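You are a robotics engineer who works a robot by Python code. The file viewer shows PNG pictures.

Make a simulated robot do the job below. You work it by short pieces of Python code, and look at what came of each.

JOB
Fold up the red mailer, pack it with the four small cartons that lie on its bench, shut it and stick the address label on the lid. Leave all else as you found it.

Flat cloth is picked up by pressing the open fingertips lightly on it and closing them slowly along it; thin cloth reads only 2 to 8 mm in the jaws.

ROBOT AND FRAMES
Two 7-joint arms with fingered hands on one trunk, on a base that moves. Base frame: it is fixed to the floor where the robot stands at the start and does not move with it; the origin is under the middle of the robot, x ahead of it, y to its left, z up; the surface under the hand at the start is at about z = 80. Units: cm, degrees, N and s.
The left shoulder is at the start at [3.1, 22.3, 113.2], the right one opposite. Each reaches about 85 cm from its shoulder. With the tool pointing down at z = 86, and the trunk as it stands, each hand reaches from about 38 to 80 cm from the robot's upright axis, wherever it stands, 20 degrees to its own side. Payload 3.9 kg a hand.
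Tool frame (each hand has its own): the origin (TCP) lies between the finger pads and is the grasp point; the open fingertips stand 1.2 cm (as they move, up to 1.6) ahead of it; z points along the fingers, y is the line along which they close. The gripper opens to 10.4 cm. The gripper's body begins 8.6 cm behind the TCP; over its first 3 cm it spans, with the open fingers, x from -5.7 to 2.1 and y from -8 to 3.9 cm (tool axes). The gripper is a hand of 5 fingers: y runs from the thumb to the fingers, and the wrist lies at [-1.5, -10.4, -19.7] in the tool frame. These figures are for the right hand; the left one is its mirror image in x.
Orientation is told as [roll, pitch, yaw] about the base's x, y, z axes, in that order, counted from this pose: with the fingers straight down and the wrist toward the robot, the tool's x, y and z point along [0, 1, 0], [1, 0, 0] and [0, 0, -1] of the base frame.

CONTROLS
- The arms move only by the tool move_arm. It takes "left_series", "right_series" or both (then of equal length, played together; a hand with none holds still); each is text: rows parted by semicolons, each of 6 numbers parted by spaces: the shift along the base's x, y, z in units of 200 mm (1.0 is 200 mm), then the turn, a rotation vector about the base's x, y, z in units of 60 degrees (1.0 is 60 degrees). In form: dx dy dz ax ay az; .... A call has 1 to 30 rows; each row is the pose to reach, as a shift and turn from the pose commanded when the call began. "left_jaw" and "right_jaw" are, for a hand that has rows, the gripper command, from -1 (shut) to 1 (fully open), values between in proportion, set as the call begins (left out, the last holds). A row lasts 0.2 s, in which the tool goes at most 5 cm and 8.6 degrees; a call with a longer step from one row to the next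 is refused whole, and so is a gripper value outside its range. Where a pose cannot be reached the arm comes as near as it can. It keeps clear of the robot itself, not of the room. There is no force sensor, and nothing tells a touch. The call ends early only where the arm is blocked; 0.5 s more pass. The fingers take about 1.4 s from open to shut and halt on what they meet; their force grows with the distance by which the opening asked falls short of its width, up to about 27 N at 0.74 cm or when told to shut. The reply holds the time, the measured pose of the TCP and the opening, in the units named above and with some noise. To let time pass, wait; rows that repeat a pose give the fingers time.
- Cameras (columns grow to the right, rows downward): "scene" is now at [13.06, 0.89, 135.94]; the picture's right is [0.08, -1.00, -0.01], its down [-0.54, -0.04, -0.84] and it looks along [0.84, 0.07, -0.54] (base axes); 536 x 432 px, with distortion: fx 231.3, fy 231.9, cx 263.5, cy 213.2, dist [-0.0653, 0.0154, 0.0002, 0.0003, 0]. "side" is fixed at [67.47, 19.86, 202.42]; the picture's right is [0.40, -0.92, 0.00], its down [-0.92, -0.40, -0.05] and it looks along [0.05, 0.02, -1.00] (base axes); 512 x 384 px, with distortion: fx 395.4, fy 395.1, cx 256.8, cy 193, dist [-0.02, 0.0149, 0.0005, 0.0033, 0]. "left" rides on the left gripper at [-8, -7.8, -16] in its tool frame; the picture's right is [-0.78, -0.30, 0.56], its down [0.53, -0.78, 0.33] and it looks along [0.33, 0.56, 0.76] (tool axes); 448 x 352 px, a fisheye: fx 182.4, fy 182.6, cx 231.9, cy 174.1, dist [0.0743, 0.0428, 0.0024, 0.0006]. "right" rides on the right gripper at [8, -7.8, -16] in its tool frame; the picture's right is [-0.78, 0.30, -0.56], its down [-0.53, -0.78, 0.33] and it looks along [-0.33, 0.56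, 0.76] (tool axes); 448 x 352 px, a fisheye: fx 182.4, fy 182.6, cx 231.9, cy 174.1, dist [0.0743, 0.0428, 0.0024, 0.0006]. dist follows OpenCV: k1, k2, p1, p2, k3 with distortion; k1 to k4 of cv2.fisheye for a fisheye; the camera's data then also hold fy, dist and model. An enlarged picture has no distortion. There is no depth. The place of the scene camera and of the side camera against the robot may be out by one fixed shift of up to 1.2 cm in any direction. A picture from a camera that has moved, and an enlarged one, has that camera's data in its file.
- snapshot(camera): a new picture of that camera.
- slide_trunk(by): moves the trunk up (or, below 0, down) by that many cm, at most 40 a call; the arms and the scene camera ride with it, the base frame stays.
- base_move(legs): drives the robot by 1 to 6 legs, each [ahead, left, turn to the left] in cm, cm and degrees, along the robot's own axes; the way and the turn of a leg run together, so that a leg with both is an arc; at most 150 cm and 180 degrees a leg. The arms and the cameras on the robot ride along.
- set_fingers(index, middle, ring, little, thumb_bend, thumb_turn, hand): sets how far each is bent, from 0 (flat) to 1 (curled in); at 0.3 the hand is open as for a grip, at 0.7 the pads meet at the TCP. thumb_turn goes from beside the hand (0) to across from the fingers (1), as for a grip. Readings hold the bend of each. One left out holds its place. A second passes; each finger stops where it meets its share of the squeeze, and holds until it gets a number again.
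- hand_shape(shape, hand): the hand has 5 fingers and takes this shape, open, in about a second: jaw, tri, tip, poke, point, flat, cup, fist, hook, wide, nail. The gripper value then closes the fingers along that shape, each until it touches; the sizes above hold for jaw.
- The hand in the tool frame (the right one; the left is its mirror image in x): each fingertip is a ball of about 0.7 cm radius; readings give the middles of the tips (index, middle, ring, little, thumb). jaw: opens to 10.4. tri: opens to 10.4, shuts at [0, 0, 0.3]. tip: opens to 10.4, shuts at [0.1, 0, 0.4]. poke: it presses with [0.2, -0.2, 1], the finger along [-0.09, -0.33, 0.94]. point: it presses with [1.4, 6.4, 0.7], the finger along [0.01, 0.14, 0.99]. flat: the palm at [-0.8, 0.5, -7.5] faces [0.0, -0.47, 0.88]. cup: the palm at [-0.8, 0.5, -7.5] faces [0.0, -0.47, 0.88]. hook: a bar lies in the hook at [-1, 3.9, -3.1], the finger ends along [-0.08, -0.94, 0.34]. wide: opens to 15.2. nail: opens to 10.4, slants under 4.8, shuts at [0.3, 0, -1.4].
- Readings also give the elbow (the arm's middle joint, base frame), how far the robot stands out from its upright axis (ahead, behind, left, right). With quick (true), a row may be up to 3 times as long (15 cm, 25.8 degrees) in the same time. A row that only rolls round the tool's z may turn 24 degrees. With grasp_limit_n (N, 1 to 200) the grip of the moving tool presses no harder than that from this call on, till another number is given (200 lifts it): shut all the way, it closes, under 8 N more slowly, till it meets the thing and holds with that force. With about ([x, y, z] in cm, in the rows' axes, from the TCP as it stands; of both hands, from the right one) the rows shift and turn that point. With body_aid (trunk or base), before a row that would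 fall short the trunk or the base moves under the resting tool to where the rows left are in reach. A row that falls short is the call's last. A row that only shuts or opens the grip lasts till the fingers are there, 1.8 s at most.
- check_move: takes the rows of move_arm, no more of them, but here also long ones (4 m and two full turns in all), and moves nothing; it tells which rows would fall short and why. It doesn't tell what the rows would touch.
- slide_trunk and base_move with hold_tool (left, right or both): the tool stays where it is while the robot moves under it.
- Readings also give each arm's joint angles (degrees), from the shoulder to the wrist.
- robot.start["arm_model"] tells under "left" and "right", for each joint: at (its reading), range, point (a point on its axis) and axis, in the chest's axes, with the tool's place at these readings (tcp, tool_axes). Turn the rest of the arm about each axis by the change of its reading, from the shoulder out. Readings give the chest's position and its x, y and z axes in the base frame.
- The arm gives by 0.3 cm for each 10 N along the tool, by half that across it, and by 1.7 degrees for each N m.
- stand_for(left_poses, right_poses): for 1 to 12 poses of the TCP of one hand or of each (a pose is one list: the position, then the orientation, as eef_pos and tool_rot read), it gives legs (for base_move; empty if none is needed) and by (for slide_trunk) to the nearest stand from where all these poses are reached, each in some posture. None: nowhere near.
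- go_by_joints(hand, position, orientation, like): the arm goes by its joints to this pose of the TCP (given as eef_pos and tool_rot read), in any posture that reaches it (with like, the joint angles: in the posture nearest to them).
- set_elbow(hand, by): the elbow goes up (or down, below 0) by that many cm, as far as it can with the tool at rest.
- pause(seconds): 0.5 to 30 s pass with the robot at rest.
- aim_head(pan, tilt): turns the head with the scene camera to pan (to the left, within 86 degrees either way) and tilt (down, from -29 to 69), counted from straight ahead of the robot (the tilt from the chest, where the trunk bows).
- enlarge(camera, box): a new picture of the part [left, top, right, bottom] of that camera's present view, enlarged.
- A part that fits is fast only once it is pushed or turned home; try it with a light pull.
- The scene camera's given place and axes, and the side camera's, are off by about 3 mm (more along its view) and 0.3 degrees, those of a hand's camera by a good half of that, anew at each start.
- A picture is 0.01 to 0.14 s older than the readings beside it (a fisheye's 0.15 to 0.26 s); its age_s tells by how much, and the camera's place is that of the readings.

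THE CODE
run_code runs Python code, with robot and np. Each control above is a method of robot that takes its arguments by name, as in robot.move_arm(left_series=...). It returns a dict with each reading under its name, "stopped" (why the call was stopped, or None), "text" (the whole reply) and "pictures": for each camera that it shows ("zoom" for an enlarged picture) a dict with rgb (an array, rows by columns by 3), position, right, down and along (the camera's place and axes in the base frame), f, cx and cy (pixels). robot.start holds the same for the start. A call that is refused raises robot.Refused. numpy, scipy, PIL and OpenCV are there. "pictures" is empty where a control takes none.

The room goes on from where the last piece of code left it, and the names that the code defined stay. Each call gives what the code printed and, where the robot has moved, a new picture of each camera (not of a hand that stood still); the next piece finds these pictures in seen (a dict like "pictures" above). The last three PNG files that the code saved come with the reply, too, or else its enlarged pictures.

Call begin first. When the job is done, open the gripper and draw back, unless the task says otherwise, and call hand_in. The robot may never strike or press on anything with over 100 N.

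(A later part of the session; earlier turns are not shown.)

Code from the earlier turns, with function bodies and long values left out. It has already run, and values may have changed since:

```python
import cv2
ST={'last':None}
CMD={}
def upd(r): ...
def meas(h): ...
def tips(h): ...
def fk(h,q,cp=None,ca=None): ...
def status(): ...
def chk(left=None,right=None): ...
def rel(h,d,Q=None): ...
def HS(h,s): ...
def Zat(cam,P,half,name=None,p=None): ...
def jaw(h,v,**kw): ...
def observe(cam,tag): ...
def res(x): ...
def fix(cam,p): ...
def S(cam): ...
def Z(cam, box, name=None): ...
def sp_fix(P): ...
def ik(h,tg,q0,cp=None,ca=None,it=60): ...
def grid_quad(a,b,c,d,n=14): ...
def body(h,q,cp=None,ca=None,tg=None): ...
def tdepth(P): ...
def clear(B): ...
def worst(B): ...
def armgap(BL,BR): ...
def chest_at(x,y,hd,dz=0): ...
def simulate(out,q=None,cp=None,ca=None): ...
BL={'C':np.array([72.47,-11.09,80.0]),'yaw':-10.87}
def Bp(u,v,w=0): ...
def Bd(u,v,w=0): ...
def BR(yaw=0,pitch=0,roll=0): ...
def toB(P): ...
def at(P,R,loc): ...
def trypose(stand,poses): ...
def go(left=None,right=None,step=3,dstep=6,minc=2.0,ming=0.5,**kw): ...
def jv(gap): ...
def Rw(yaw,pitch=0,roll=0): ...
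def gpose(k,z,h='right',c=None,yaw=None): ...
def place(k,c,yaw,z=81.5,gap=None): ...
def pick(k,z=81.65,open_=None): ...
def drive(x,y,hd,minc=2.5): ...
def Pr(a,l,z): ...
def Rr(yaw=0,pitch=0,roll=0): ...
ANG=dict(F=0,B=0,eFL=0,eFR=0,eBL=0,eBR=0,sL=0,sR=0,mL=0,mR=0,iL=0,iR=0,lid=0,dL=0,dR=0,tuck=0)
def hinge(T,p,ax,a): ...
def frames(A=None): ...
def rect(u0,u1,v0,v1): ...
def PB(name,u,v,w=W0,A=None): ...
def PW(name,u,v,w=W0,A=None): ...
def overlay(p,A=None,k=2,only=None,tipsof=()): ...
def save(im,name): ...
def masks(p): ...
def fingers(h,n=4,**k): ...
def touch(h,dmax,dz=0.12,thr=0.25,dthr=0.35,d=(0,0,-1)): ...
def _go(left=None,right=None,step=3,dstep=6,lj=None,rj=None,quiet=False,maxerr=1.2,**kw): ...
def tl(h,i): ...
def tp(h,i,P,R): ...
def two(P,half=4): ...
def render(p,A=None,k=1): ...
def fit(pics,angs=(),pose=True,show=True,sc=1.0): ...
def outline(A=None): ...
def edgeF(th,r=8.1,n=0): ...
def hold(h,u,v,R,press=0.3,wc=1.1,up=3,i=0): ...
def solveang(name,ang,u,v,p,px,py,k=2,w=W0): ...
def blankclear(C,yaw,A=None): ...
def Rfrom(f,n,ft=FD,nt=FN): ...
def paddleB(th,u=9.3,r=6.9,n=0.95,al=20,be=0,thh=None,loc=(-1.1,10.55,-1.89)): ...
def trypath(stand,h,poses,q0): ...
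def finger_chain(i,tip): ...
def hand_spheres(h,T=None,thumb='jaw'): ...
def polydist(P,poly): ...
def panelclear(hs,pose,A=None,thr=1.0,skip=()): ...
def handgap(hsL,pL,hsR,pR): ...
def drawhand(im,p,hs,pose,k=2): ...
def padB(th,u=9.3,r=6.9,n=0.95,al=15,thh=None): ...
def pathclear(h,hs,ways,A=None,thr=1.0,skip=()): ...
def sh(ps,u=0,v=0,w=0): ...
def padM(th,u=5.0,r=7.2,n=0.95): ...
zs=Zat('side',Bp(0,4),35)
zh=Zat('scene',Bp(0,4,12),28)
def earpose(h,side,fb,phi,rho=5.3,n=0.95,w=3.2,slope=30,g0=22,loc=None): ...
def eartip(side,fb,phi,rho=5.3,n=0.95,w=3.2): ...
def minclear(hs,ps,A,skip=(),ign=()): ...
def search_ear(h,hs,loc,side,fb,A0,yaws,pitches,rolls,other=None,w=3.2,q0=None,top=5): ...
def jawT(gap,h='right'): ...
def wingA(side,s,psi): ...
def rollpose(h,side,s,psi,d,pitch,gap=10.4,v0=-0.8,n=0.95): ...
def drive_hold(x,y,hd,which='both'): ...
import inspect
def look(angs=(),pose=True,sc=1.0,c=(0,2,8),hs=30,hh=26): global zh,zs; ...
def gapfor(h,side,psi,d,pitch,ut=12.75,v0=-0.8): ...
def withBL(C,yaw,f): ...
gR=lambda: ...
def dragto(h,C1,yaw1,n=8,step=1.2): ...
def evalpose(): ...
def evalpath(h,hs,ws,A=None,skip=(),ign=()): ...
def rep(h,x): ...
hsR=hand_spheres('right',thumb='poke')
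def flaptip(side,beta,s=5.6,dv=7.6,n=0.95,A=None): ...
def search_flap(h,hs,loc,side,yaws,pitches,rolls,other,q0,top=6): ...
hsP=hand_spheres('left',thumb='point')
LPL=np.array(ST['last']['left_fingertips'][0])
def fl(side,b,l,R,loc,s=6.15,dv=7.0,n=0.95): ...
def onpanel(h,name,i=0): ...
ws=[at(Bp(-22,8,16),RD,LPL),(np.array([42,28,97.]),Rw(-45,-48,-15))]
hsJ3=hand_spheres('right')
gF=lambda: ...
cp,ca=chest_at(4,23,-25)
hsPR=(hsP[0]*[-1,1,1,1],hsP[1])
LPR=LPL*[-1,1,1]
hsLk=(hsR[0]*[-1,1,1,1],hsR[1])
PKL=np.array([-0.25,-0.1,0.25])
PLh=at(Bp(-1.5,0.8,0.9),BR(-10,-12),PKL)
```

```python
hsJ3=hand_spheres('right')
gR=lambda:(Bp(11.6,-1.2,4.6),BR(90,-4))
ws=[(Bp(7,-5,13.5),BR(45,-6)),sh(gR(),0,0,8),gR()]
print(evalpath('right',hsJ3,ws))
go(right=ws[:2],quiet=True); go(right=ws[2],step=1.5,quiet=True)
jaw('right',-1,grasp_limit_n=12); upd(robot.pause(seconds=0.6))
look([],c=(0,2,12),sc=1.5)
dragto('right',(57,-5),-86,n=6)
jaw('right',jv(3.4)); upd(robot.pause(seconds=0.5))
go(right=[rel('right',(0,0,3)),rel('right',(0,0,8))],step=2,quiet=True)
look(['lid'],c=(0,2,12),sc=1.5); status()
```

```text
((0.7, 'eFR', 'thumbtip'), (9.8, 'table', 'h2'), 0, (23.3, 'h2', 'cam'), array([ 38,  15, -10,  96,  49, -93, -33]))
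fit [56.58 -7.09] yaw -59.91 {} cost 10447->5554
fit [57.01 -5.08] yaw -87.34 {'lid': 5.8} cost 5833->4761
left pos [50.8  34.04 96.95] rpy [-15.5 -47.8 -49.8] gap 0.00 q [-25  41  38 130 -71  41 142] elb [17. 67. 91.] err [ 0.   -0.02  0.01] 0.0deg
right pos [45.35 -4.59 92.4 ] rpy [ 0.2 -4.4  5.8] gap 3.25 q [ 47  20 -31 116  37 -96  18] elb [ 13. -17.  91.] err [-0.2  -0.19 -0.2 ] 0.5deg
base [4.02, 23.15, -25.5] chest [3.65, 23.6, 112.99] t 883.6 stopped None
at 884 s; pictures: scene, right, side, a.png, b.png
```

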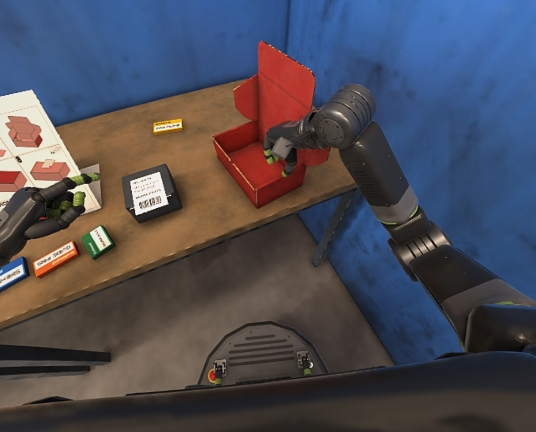

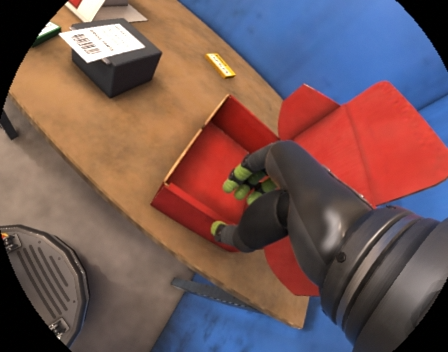

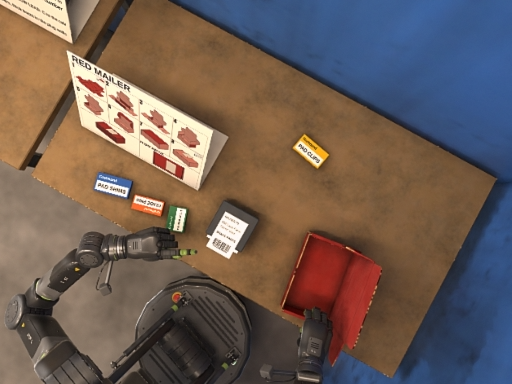

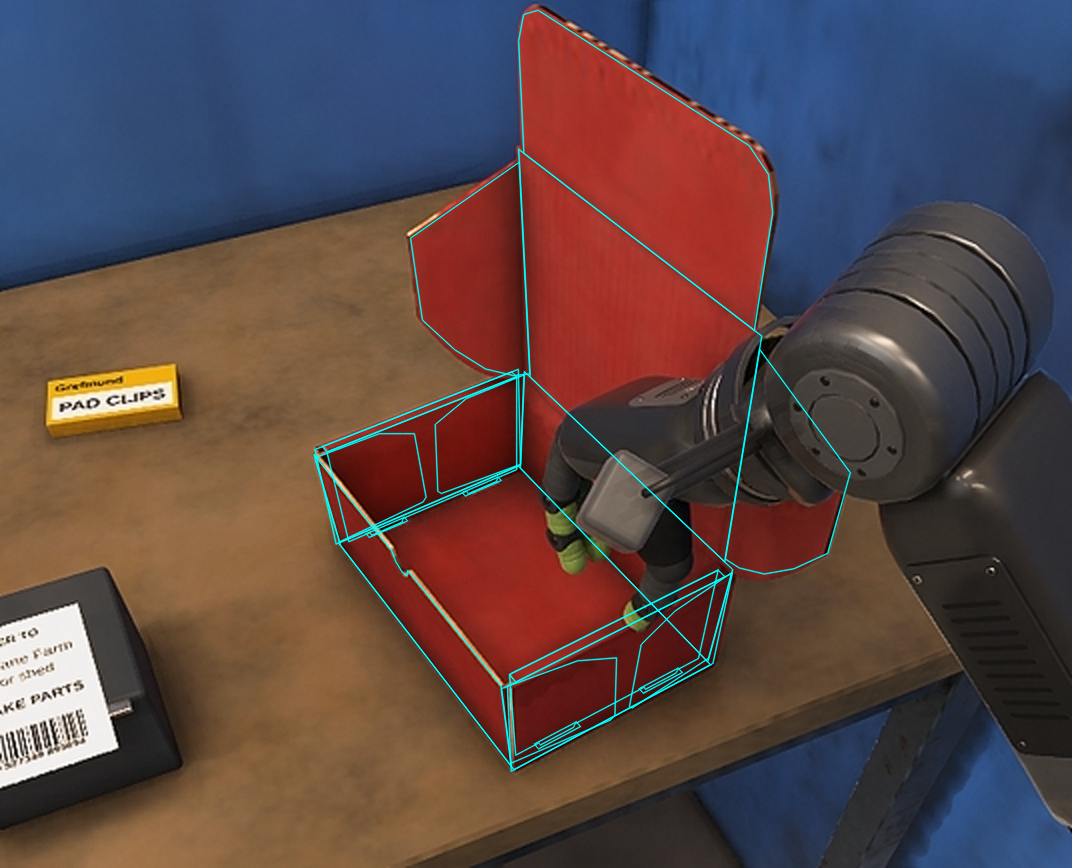

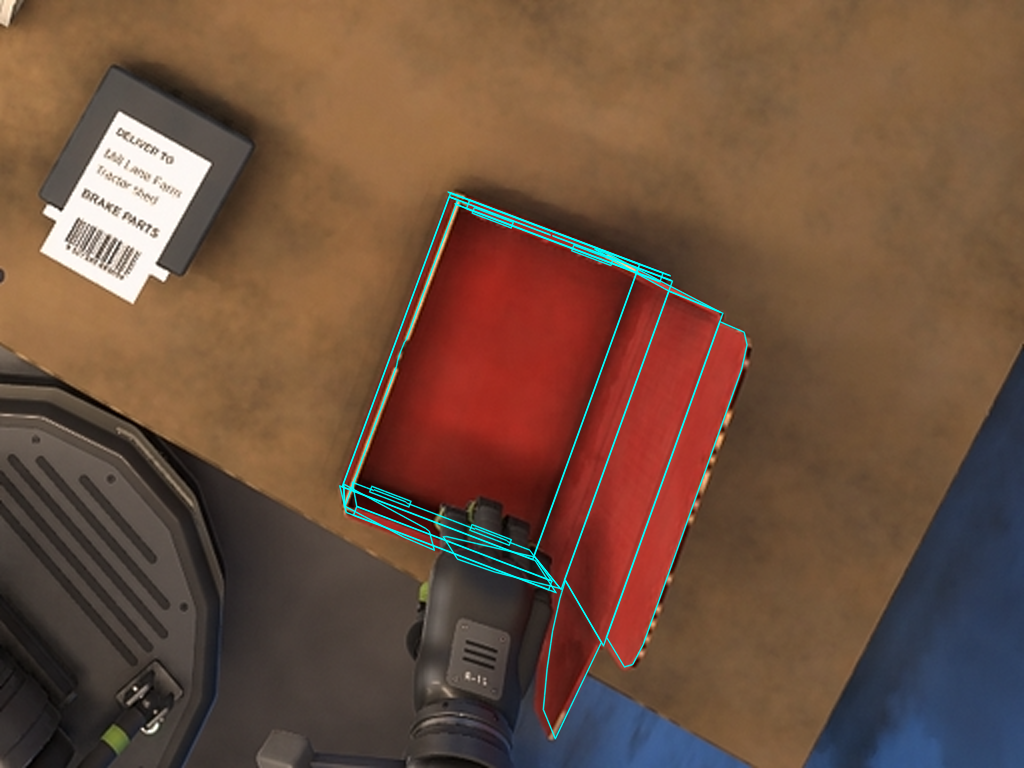

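```python
CMD['right']=meas('right'); CMD['left']=meas('left')
RD=BR(72,-45,25)
w1=[(Bp(14,-1,12.3),BR(88,-20,0)),at(Bp(16.5,1,14),BR(85,-52,10),LPR)]
w2=[at(Bp(21,5,14.5),BR(78,-52,20),LPR),at(Bp(21,10.5,15),BR(74,-50,25),LPR),fl('R',0,6,RD,LPR,n=2.2)]
print(evalpath('right',hsJ3,w1)); print(evalpath('right',hsPR,w1+w2))
for b,l in [(0,6),(25,13),(55,12),(90,5),(120,-3)]: print(b,panelclear(hsPR,fl('R',b,l,RD,LPR,s=6),{'dR':b,'lid':l},thr=1.3,skip=('indextip','index2')))
print(chk(right=w1+w2+[fl('R',b,l,RD,LPR) for b,l in [(55,12),(120,-3)]]))
RL=BR(-6,-12)
wl=[(np.array([56,22,99.]),Rw(-65,-25,-5)),at(Bp(-2.5,-6,15),RL,PKL),at(Bp(-2.5,0.8,11),RL,PKL),at(Bp(-2.5,0.8,0.9),RL,PKL)]
print(evalpath('left',hsLk,wl,skip=('indextip','index2'),ign=('base','TABLE')))
print(chk(left=wl))
```

```text
((1.3, 'dR', 'little1'), (14.5, 'table', 'h2'), 0, (35.1, 'h2', 'cam'), array([ -8,  39, -12, 131,  25, -14,  15]))
((1.3, 'dR', 'indextip'), (7.8, 'wall', 'elbow'), 0, (35.1, 'h2', 'cam'), array([ -6,  56,  -7, 125,  41, -10,  29]))
0 {'dR': (0.9, 'index1')}
25 {}
55 {}
90 {}
120 {}
every row is in reach
right fingertips at the last pose, as now bent (base frame): [[46.7, -8.6, 92.7], [46.7, -10.1, 92.3], [46.5, -11.8, 92.0], [45.9, -13.6, 92.5], [43.2, -8.2, 89.2]]
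((2.0, 'F', 'thumb1'), (6.4, 'table', 'h2'), np.float64(0.2), (6.6, 'cam', 'h2'), array([  86,   13, -105,   52,  -45,   34,  124]))
every row is in reach
left fingertips at the last pose, as now bent (base frame): [[57.9, -11.7, 82.5], [60.7, -3.9, 86.7], [62.3, -3.6, 87.2], [63.5, -3.6, 87.6], [57.7, -8.1, 84.5]]
at 884 s; pictures: scene, side
```

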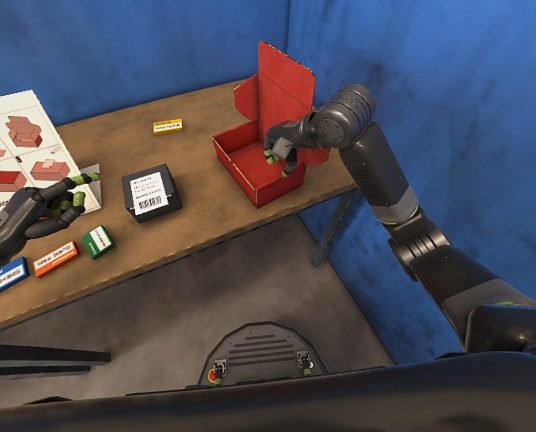

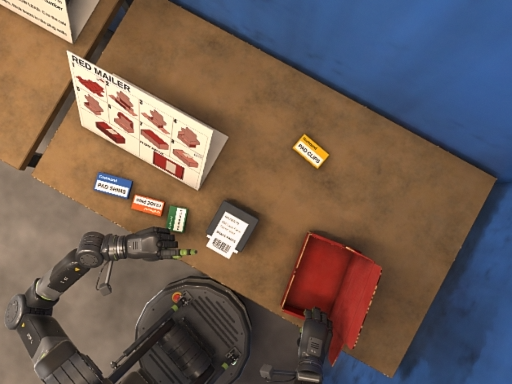

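```python
go(right=w1,step=2,quiet=True)
HS('right','point'); CMD['right']=meas('right')
go(right=w2[:2],step=2,quiet=True); status(); print(worst(body('right',ST['last']['right_joint angles'])))
tg=(np.array([56,24,100.]),Rw(-62,-25,0))
q0=np.array(ST['last']['left_joint angles'])
q1,e=ik('left',tg,[35,45,-25,120,55,-55,10]); print(np.round(q1),e,worst(body('left',q1)))
for t in np.linspace(0,1,9):
    q=q0+(q1-q0)*t; p,R,_,_=fk('left',q); print(np.round(p),worst(body('left',q)),panelclear(hsP,(p,R),thr=5))
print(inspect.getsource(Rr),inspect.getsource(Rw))
```

```text
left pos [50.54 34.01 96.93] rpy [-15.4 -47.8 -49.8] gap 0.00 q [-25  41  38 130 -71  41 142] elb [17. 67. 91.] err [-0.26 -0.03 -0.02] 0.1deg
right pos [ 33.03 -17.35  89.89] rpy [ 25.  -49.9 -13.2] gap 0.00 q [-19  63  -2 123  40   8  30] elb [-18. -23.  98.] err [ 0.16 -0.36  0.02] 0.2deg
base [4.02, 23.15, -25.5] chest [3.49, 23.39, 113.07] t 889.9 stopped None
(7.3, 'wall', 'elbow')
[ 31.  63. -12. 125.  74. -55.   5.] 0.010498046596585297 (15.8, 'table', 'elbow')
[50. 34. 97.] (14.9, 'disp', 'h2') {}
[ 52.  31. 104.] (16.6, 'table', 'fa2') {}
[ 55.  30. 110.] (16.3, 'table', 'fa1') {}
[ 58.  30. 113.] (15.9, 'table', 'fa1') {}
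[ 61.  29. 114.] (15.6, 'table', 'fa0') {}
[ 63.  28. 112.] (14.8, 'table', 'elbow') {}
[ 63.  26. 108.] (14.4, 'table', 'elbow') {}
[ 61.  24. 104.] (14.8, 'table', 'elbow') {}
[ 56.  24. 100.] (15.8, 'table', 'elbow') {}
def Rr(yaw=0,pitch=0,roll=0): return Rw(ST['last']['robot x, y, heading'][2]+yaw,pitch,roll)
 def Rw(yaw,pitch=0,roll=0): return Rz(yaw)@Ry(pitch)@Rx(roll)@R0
at 890 s; pictures: scene, right, side
```

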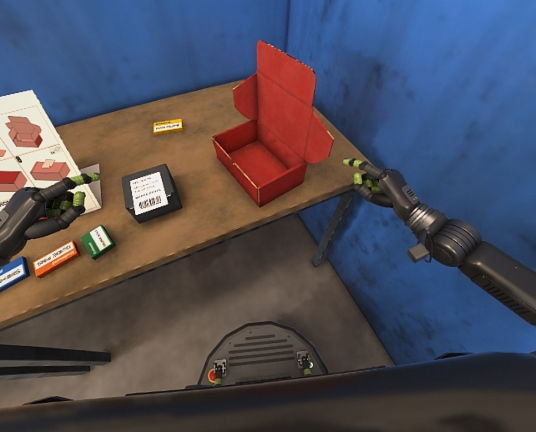

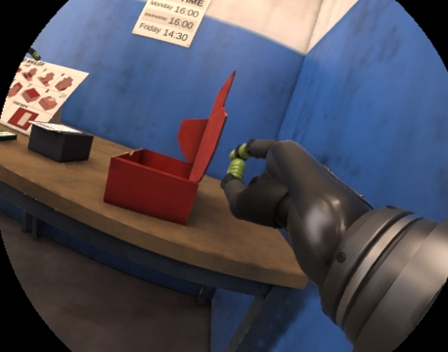

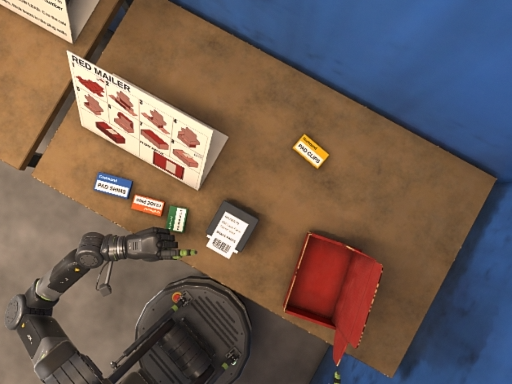

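```python
r=upd(robot.go_by_joints(hand='left',position=[56,24,100],orientation=[0,-25,-62],like=[float(x) for x in q1])); print(r['stopped'])
CMD['left']=meas('left'); status()
HS('left','flat'); HS('left','poke'); CMD['left']=meas('left')
hsL=hand_spheres('left',thumb='poke'); print(ST['last']['left_fingertips'])
look(['lid'],c=(0,2,12))
RL=BR(-6,-12)
wl=[tp('left',0,Bp(-2.5,-6,15),RL),tp('left',0,Bp(-2.5,0.8,11),RL),tp('left',0,Bp(-2.5,0.8,4.1),RL)]
ev=evalpath('left',hsL,wl,skip=('indextip','index2'),ign=('base','TABLE')); print(ev)
go(left=wl,quiet=True)
hold('left',-2.5,0.8,RL,press=0.62)
CMD['right']=meas('right'); LPR=np.array(ST['last']['right_fingertips'][0]); hsPR=hand_spheres('right',thumb='point'); print(ST['last']['right_fingertips'])
look(['lid'],c=(6,2,12)); status()
```

```text
None
left pos [55.95 23.94 99.96] rpy [ -0.3 -25.  -61.7] gap 0.00 q [ 31  64 -13 126  73 -54   6] elb [ 37.  65. 100.] err [0. 0. 0.] 0.0deg
right pos [ 32.92 -17.38  89.86] rpy [ 25.  -49.7 -13.3] gap 0.00 q [-19  63  -2 123  39   7  30] elb [-18. -23.  98.] err [ 0.05 -0.39 -0.01] 0.3deg
base [4.02, 23.15, -25.5] chest [3.53, 23.43, 113.03] t 894.2 stopped None
[[-0.22, 0.47, 0.47], [0.93, -0.32, -4.58], [2.51, -0.75, -5.14], [3.81, -0.71, -5.63], [-1.28, 0.1, -3.89]]
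fit [57.25 -5.48] yaw -85.49 {'lid': 5.8} cost 7670->3947
((1.6, 'F', 'thumb1'), (5.8, 'disp', 'fa0'), 0, (30.5, 'cam', 'h2'), array([ 65,   9, -47,  57,  74, -60, -40]))
hold left [-2.51  0.73  0.77] err [ 0.03 -0.14  0.35]
[[1.38, 6.2, 0.0], [-0.93, -0.72, -5.69], [-2.52, -0.96, -6.34], [-3.72, -0.98, -6.67], [1.83, 3.12, -2.72]]
fit [57.32 -5.45] yaw -85.01 {'lid': 5.7} cost 6903->6815
left pos [60.08 -6.16 81.09] rpy [  0.3 -12.4 -91.8] gap 0.01 q [ 62   7 -46  52  73 -58 -45] elb [43. 32. 96.] err [ 0.03 -0.14  0.35] 0.6deg
right pos [ 32.96 -17.44  89.84] rpy [ 25.  -49.8 -13.2] gap 0.00 q [-19  63  -2 123  39   7  30] elb [-18. -23.  98.] err [0. 0. 0.] 0.0deg
base [4.02, 23.15, -25.5] chest [3.54, 23.42, 113.12] t 902.1 stopped None
at 902 s; pictures: scene, left, side, a.png, b.png
```

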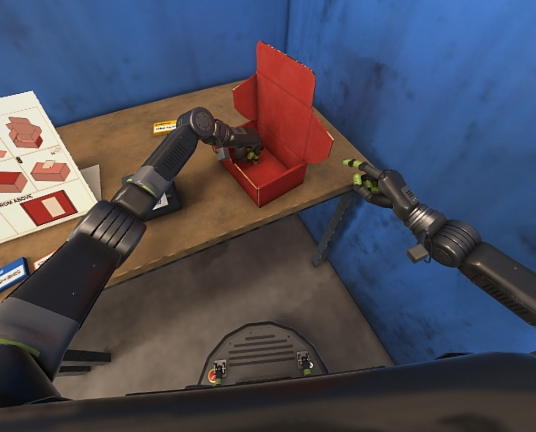

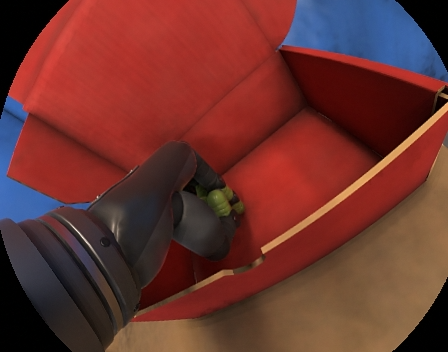

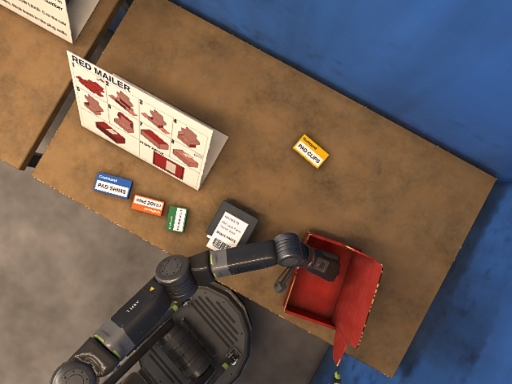

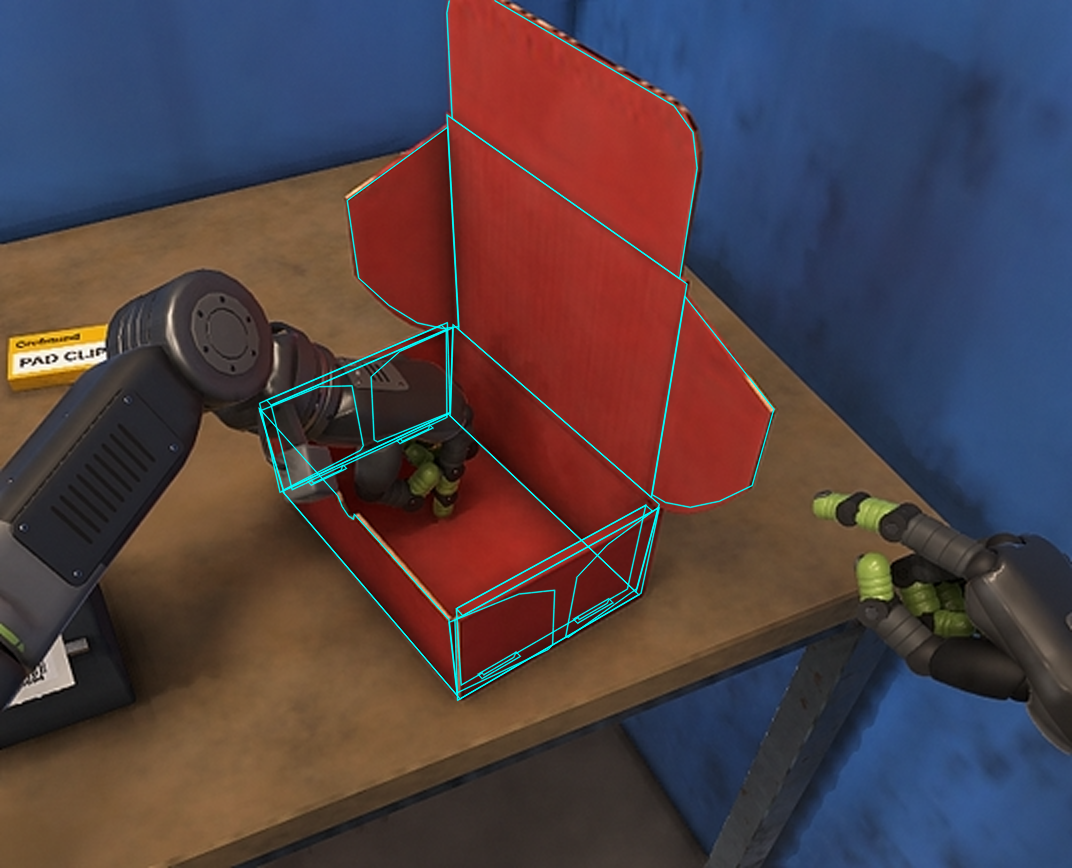

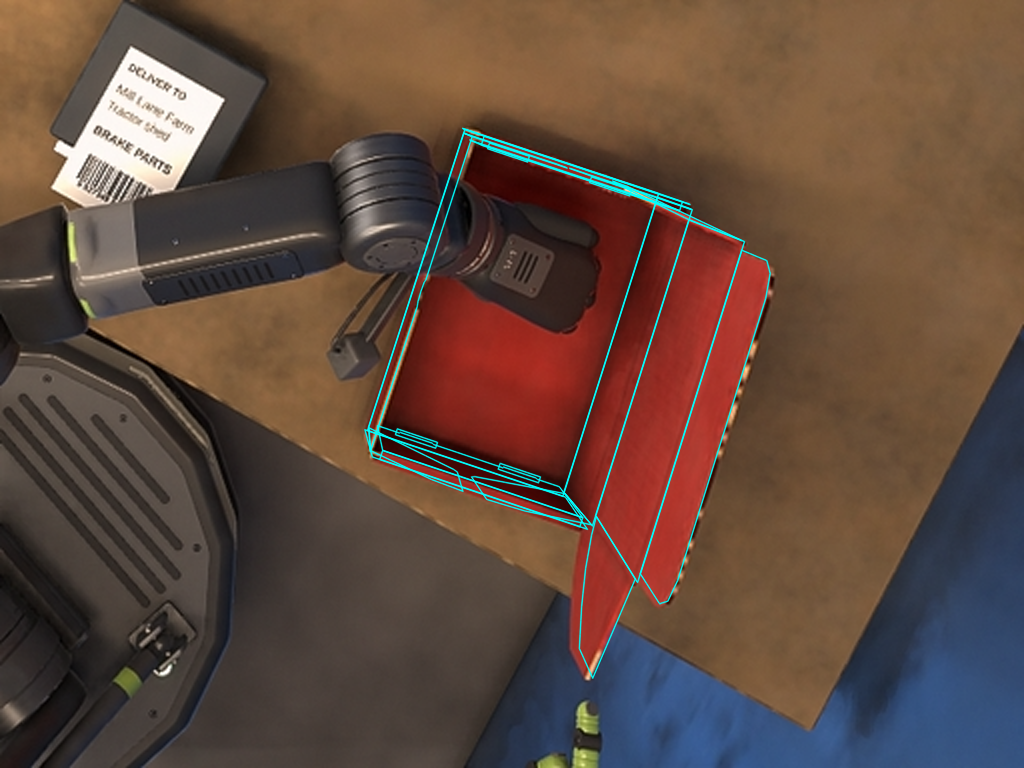

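```python
go(left=rel('left',(0,0,-0.22)),step=1,quiet=True)
RD=BR(72,-45,25)
go(right=fl('R',0,5.7,RD,LPR,n=2.1),step=1.2,quiet=True)
print(toB(tips('right'))[0],onpanel('right','dR'))
go(right=[fl('R',b,l,RD,LPR) for b,l in [(0,5.7),(12,9.5),(25,13),(40,14),(55,13)]],step=0.7,quiet=True)
status(); print(toB(tips('right'))[0],ST['last']['right_fingertips'][0])
ANG['dR']=52; ANG['lid']=15
look(['lid','dR'],c=(8,4,14),hs=26,hh=24); print(onpanel('right','dR'))
```

```text
[16.94  9.75 15.31] [16.94 22.76 -1.71]
left pos [60.17 -6.08 81.08] rpy [  0.3 -12.2 -92. ] gap 0.01 q [ 62   7 -46  52  74 -58 -46] elb [43. 32. 97.] err [ 0.12 -0.06  0.56] 0.6deg
right pos [38.24 -9.55 89.79] rpy [ 25.4 -45.3 -13.5] gap 9.59 q [ -2  44 -13 128  30 -19  28] elb [-13. -18.  89.] err [-0.15  0.08  0.19] 0.5deg
base [4.02, 23.15, -25.5] chest [3.51, 23.43, 113.27] t 907.6 stopped None
[15.29  2.59 14.48] [1.25, 6.08, 0.02]
fit [57.4  -3.91] yaw -91.45 {'lid': 17.1, 'dR': 60.9} cost 24621->10431
[13.49 22.36 -3.13]
at 908 s; pictures: scene, right, side, a.png, b.png
```

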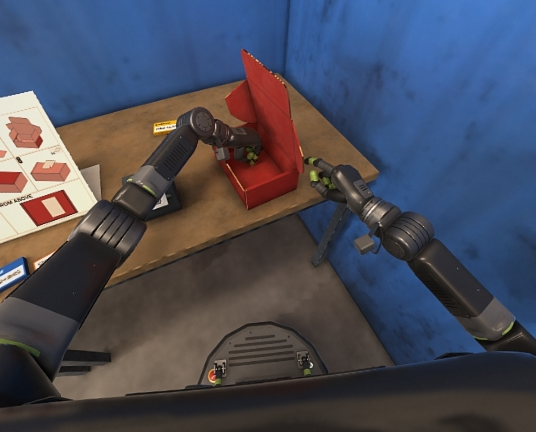

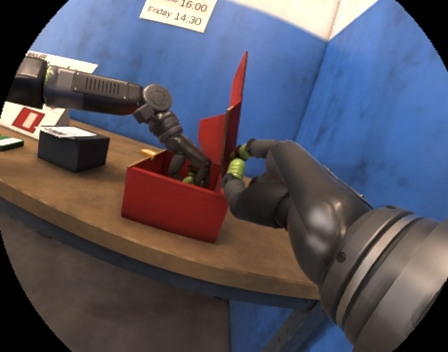

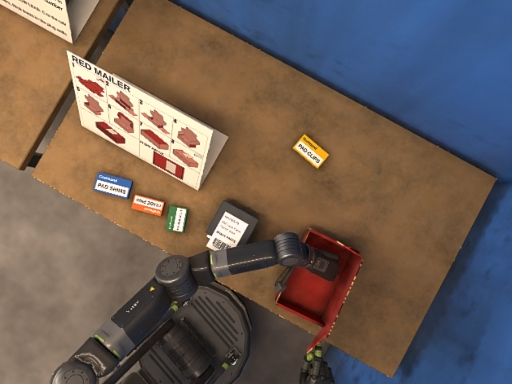

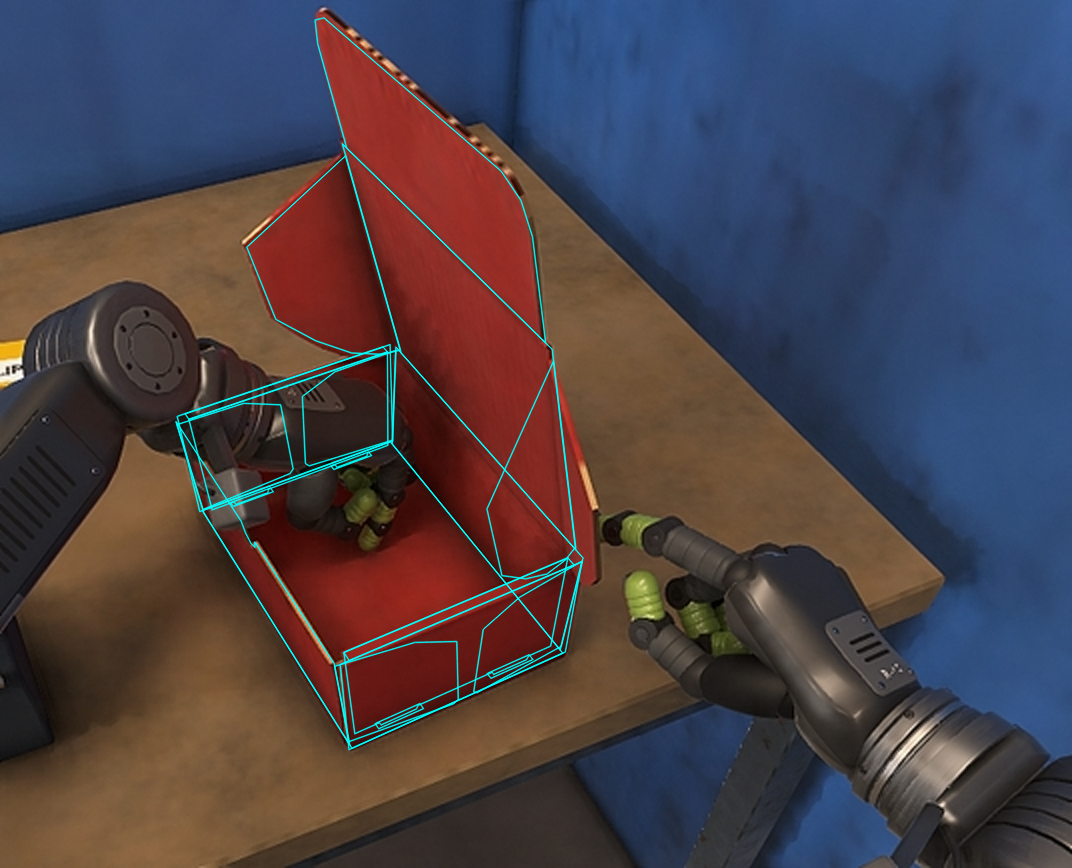

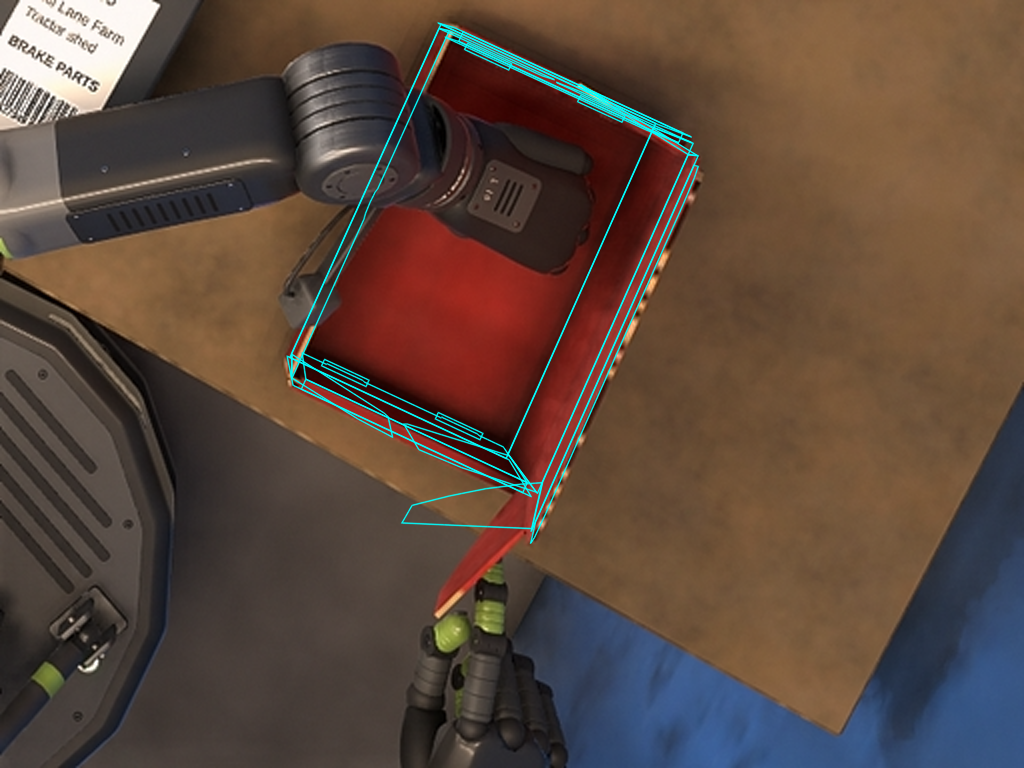

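```python
ANG['dR']=18
fit([zs,zh],['lid','dR']); print(onpanel('right','dR'))
go(right=[rel('right',Bd(0.5,3,0)),rel('right',Bd(2.5,6,0.5))],step=1.2,quiet=True)
go(left=rel('left',(0,0,1.8)),step=1,quiet=True)
ANG['dR']=5; ANG['lid']=10
look(['lid','dR'],c=(8,4,14),hs=26,hh=24)
RL=BR(-2,-14)
for u in (1.5,2.5,3.5):
    ps=tp('left',0,Bp(u,0.5,0.9),RL)
    print(u,[minclear(hsL,ps,{'dR':b,'lid':l},skip=('indextip','index2'),ign=('base','TABLE')) for b,l in [(55,17),(90,8),(122,4)]],min(handgap(hsL,ps,hsPR,fl('R',b,l,BR(72,-45,25),LPR,s=5.7)) for b,l in [(55,13),(90,5),(120,-3)]))
```

```text
fit [57.4  -3.83] yaw -91.63 {'lid': 16.9, 'dR': 21.5} cost 9348->8890
[14.89 22.33 -0.74]
fit [57.38 -3.86] yaw -91.73 {'lid': 7.7, 'dR': 8.8} cost 12203->7972
1.5 [(1.3, 'F', 'thumb0'), (1.3, 'F', 'thumb0'), (1.3, 'F', 'thumb0')] (7.0, 'palm', 'indextip')
2.5 [(1.3, 'F', 'thumb0'), (1.3, 'F', 'thumb0'), (1.3, 'F', 'thumb0')] (6.3, 'palm', 'indextip')
3.5 [(1.3, 'F', 'thumb0'), (1.3, 'F', 'thumb0'), (1.3, 'F', 'thumb0')] (5.7, 'palm', 'indextip')
at 910 s; pictures: scene, right, left, side, a.png, b.png
```

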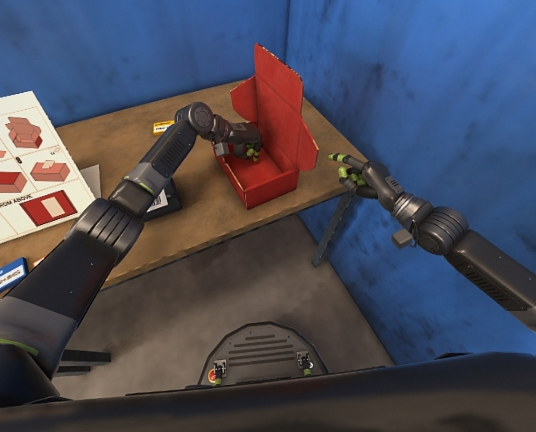

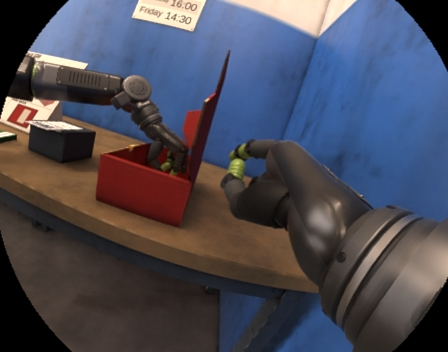

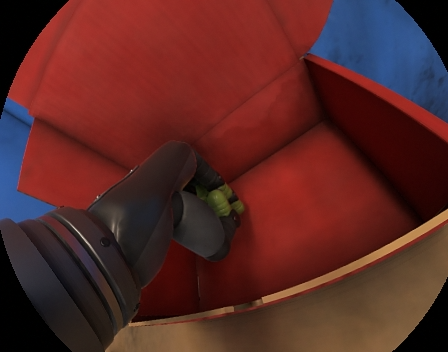

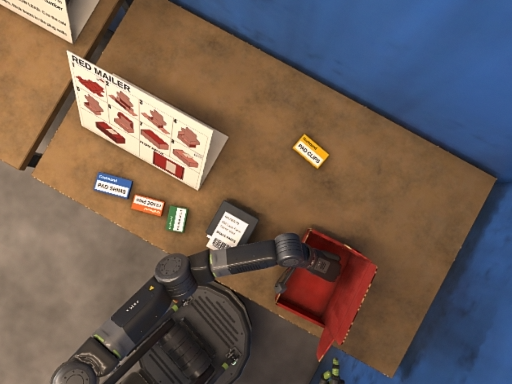

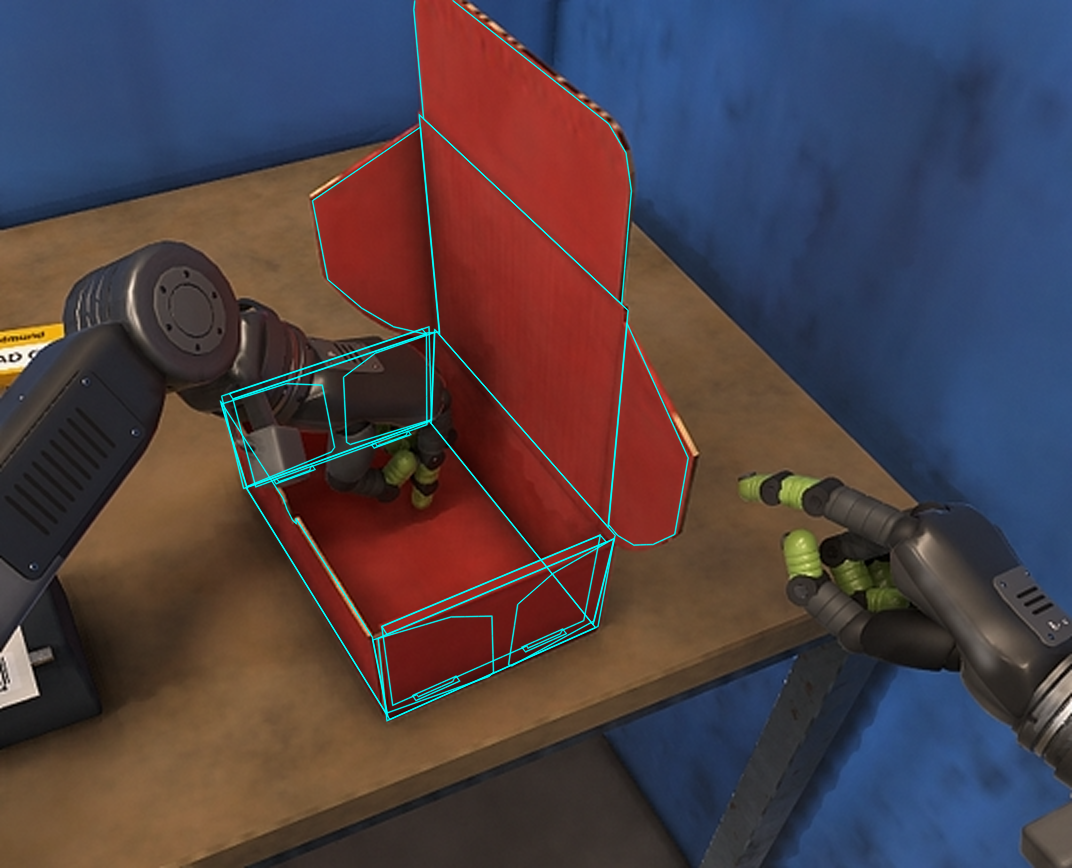

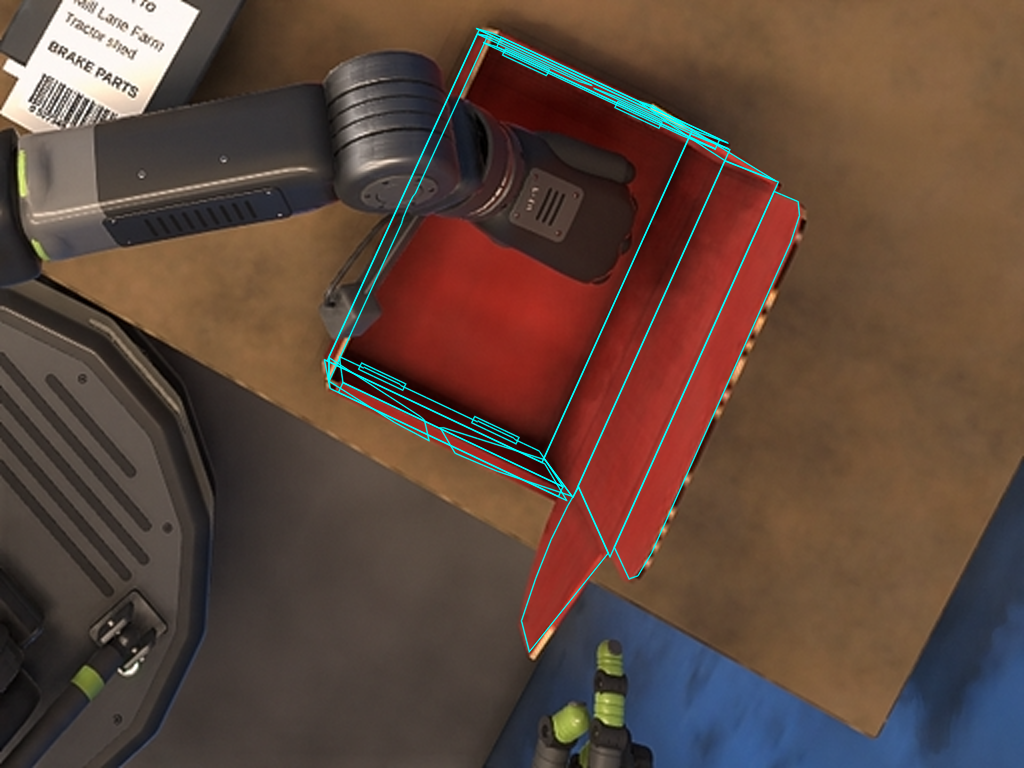

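```python
def zz(cam,P,half,name,f=2):
    z=Zat(cam,P,half); save(cv2.resize(z['rgb'],None,fx=f,fy=f,interpolation=cv2.INTER_CUBIC),name); return z
zz('left',Bp(11.3,7.6,8.6),3.5,'a.png'); zz('right',Bp(11.5,7.6,8.6),4,'b.png'); zz('scene',Bp(11.5,7.6,8.6),5,'c.png')
```

```text
at 910 s; pictures: a.png, b.png, c.png
```

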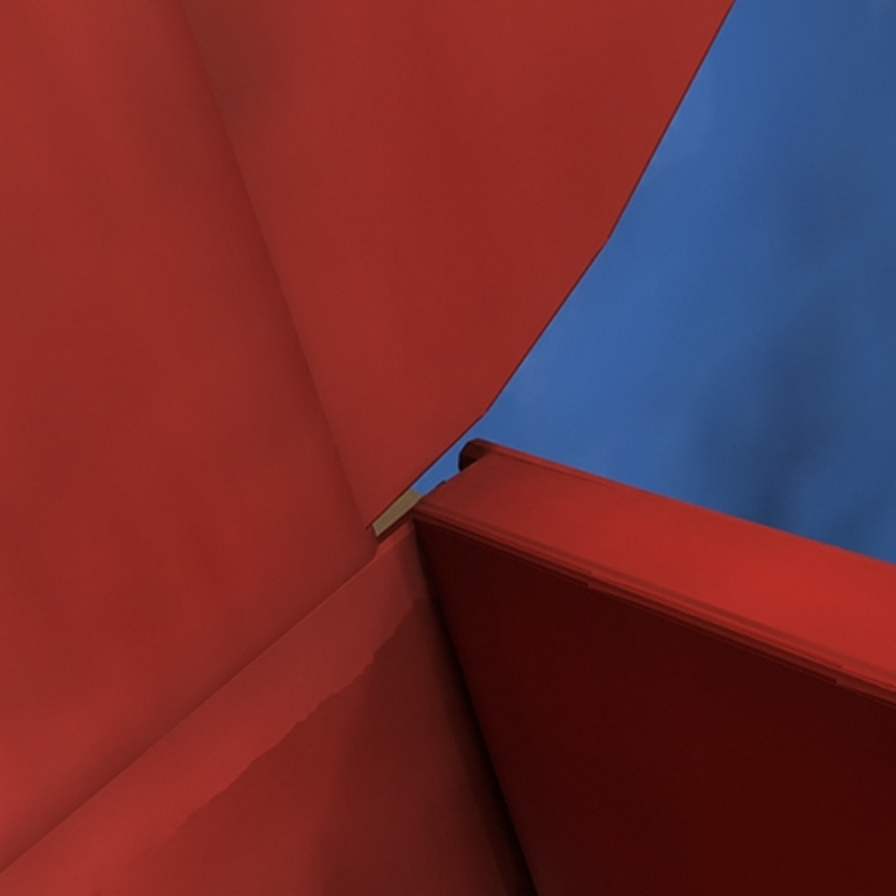

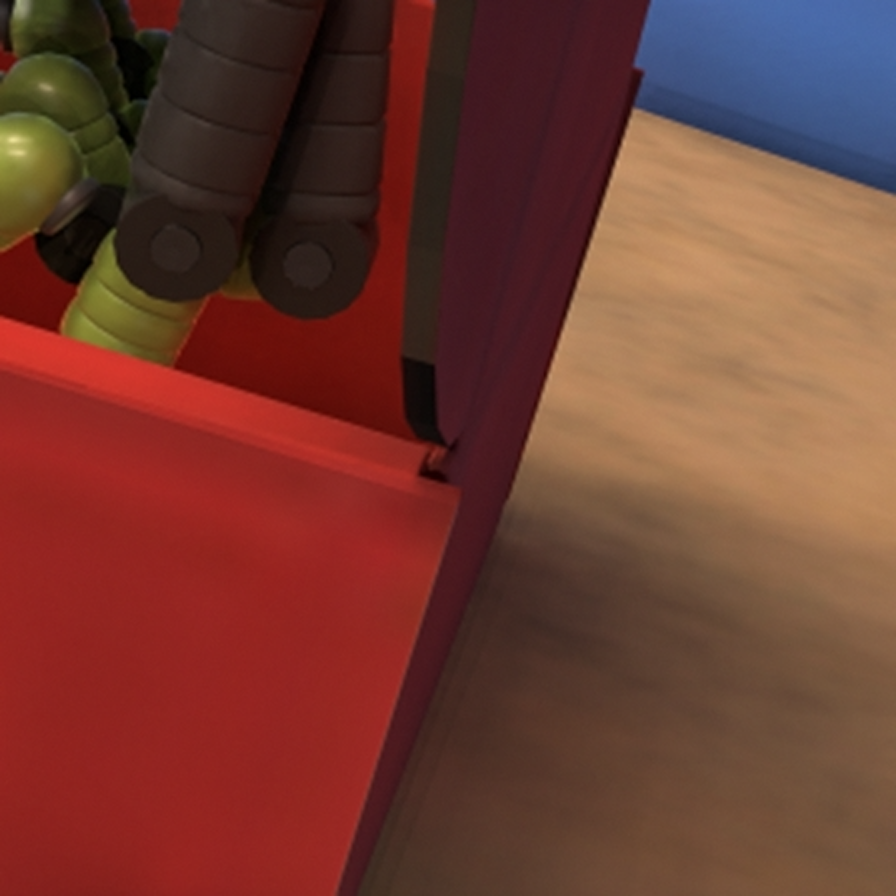

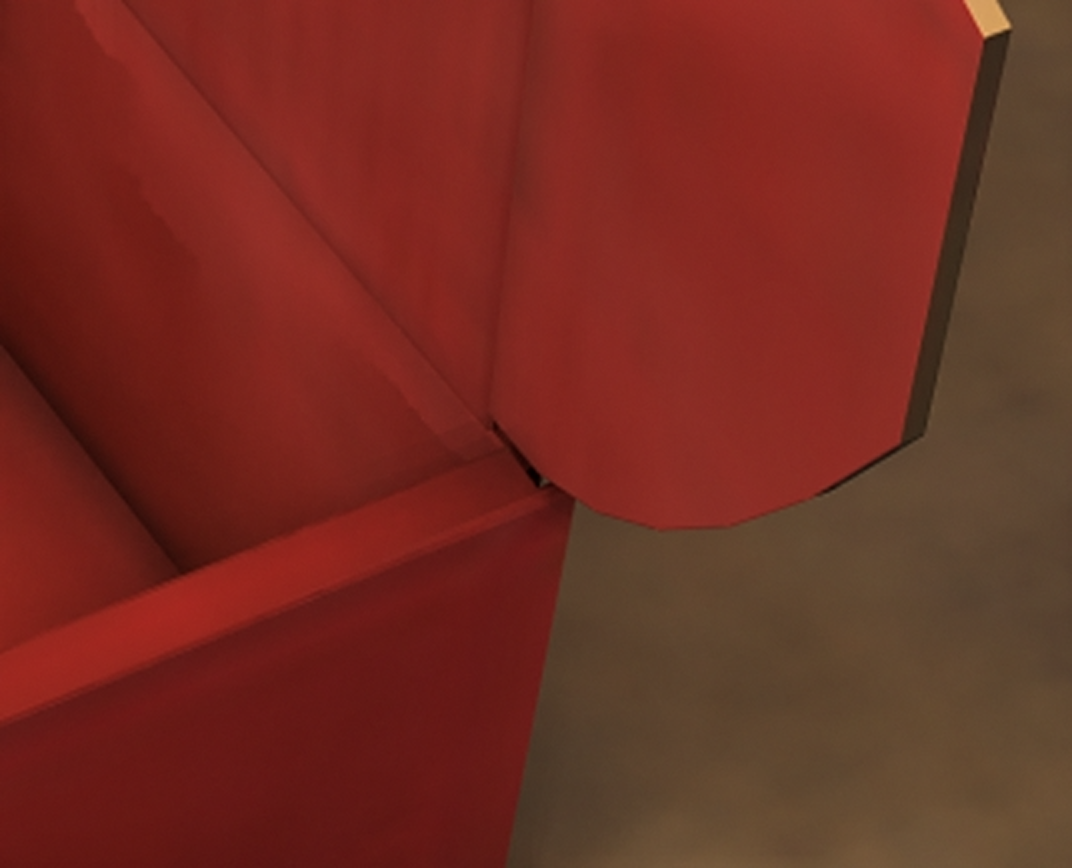

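```python
print(ST['last']['left_fingertips'],meas('left')[0]-CMD['left'][0])
CMD['left']=meas('left'); RL=BR(-2,-14)
hold('left',3.0,1.0,RL,press=0.85,up=1.5); print(ST['last']['left_fingertips'][0])
CMD['right']=meas('right'); LPR=np.array(ST['last']['right_fingertips'][0])
look(['lid','dR'],c=(8,4,14),hs=26,hh=24)
RD=BR(76,-45,25)
go(right=fl('R',9,7.7,RD,LPR,n=2.1,s=6.25,dv=6.8),step=1.2,quiet=True)
go(right=[fl('R',b,l,RD,LPR,s=6.25,dv=6.8) for b,l in [(9,7.7),(18,11),(30,14)]],step=0.6,quiet=True)
status(); print(ST['last']['left_fingertips'][0],ST['last']['right_fingertips'][0])
ANG['dR']=27; ANG['lid']=15
look(['lid','dR'],c=(8,4,14),hs=26,hh=24); print(onpanel('right','dR'))
zz('left',Bp(11.3,7.6,8.6),3.5,'c.png')
```

```text
[[-0.21, 0.13, 0.35], [0.9, -0.38, -4.76], [2.47, -0.71, -5.5], [3.69, -0.91, -6.05], [-0.63, -0.3, -4.11]] [ 0.02 -0.    0.14]
  clearance left (2.7, 'disp', 'fa1')
hold left [2.94 0.84 0.88] err [ 0.04 -0.02  0.62]
[-0.19, -0.04, 0.3]
fit [57.4  -3.82] yaw -91.92 {'lid': 7.5, 'dR': 8.1} cost 7818->7676
left pos [54.6  -4.59 81.21] rpy [  0.4 -14.2 -93.4] gap 0.01 q [ 55  14 -48  72  70 -57 -35] elb [43. 37. 93.] err [ 0.03 -0.02  0.65] 0.6deg
right pos [36.25 -8.21 89.46] rpy [ 25.1 -44.9 -16.5] gap 9.59 q [ -9  38  -9 134  25 -23  27] elb [-15. -15.  87.] err [-0.08 -0.17 -0.15] 0.5deg
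base [4.02, 23.14, -25.5] chest [3.61, 23.4, 112.88] t 915.5 stopped None
[-0.19, -0.04, 0.3] [1.35, 6.29, 0.08]
fit [57.38 -3.77] yaw -91.82 {'lid': 14.2, 'dR': 27.0} cost 9218->8082
[16.97 22.26 -0.73]
at 915 s; pictures: scene, right, left, side, a.png, b.png, c.png
```

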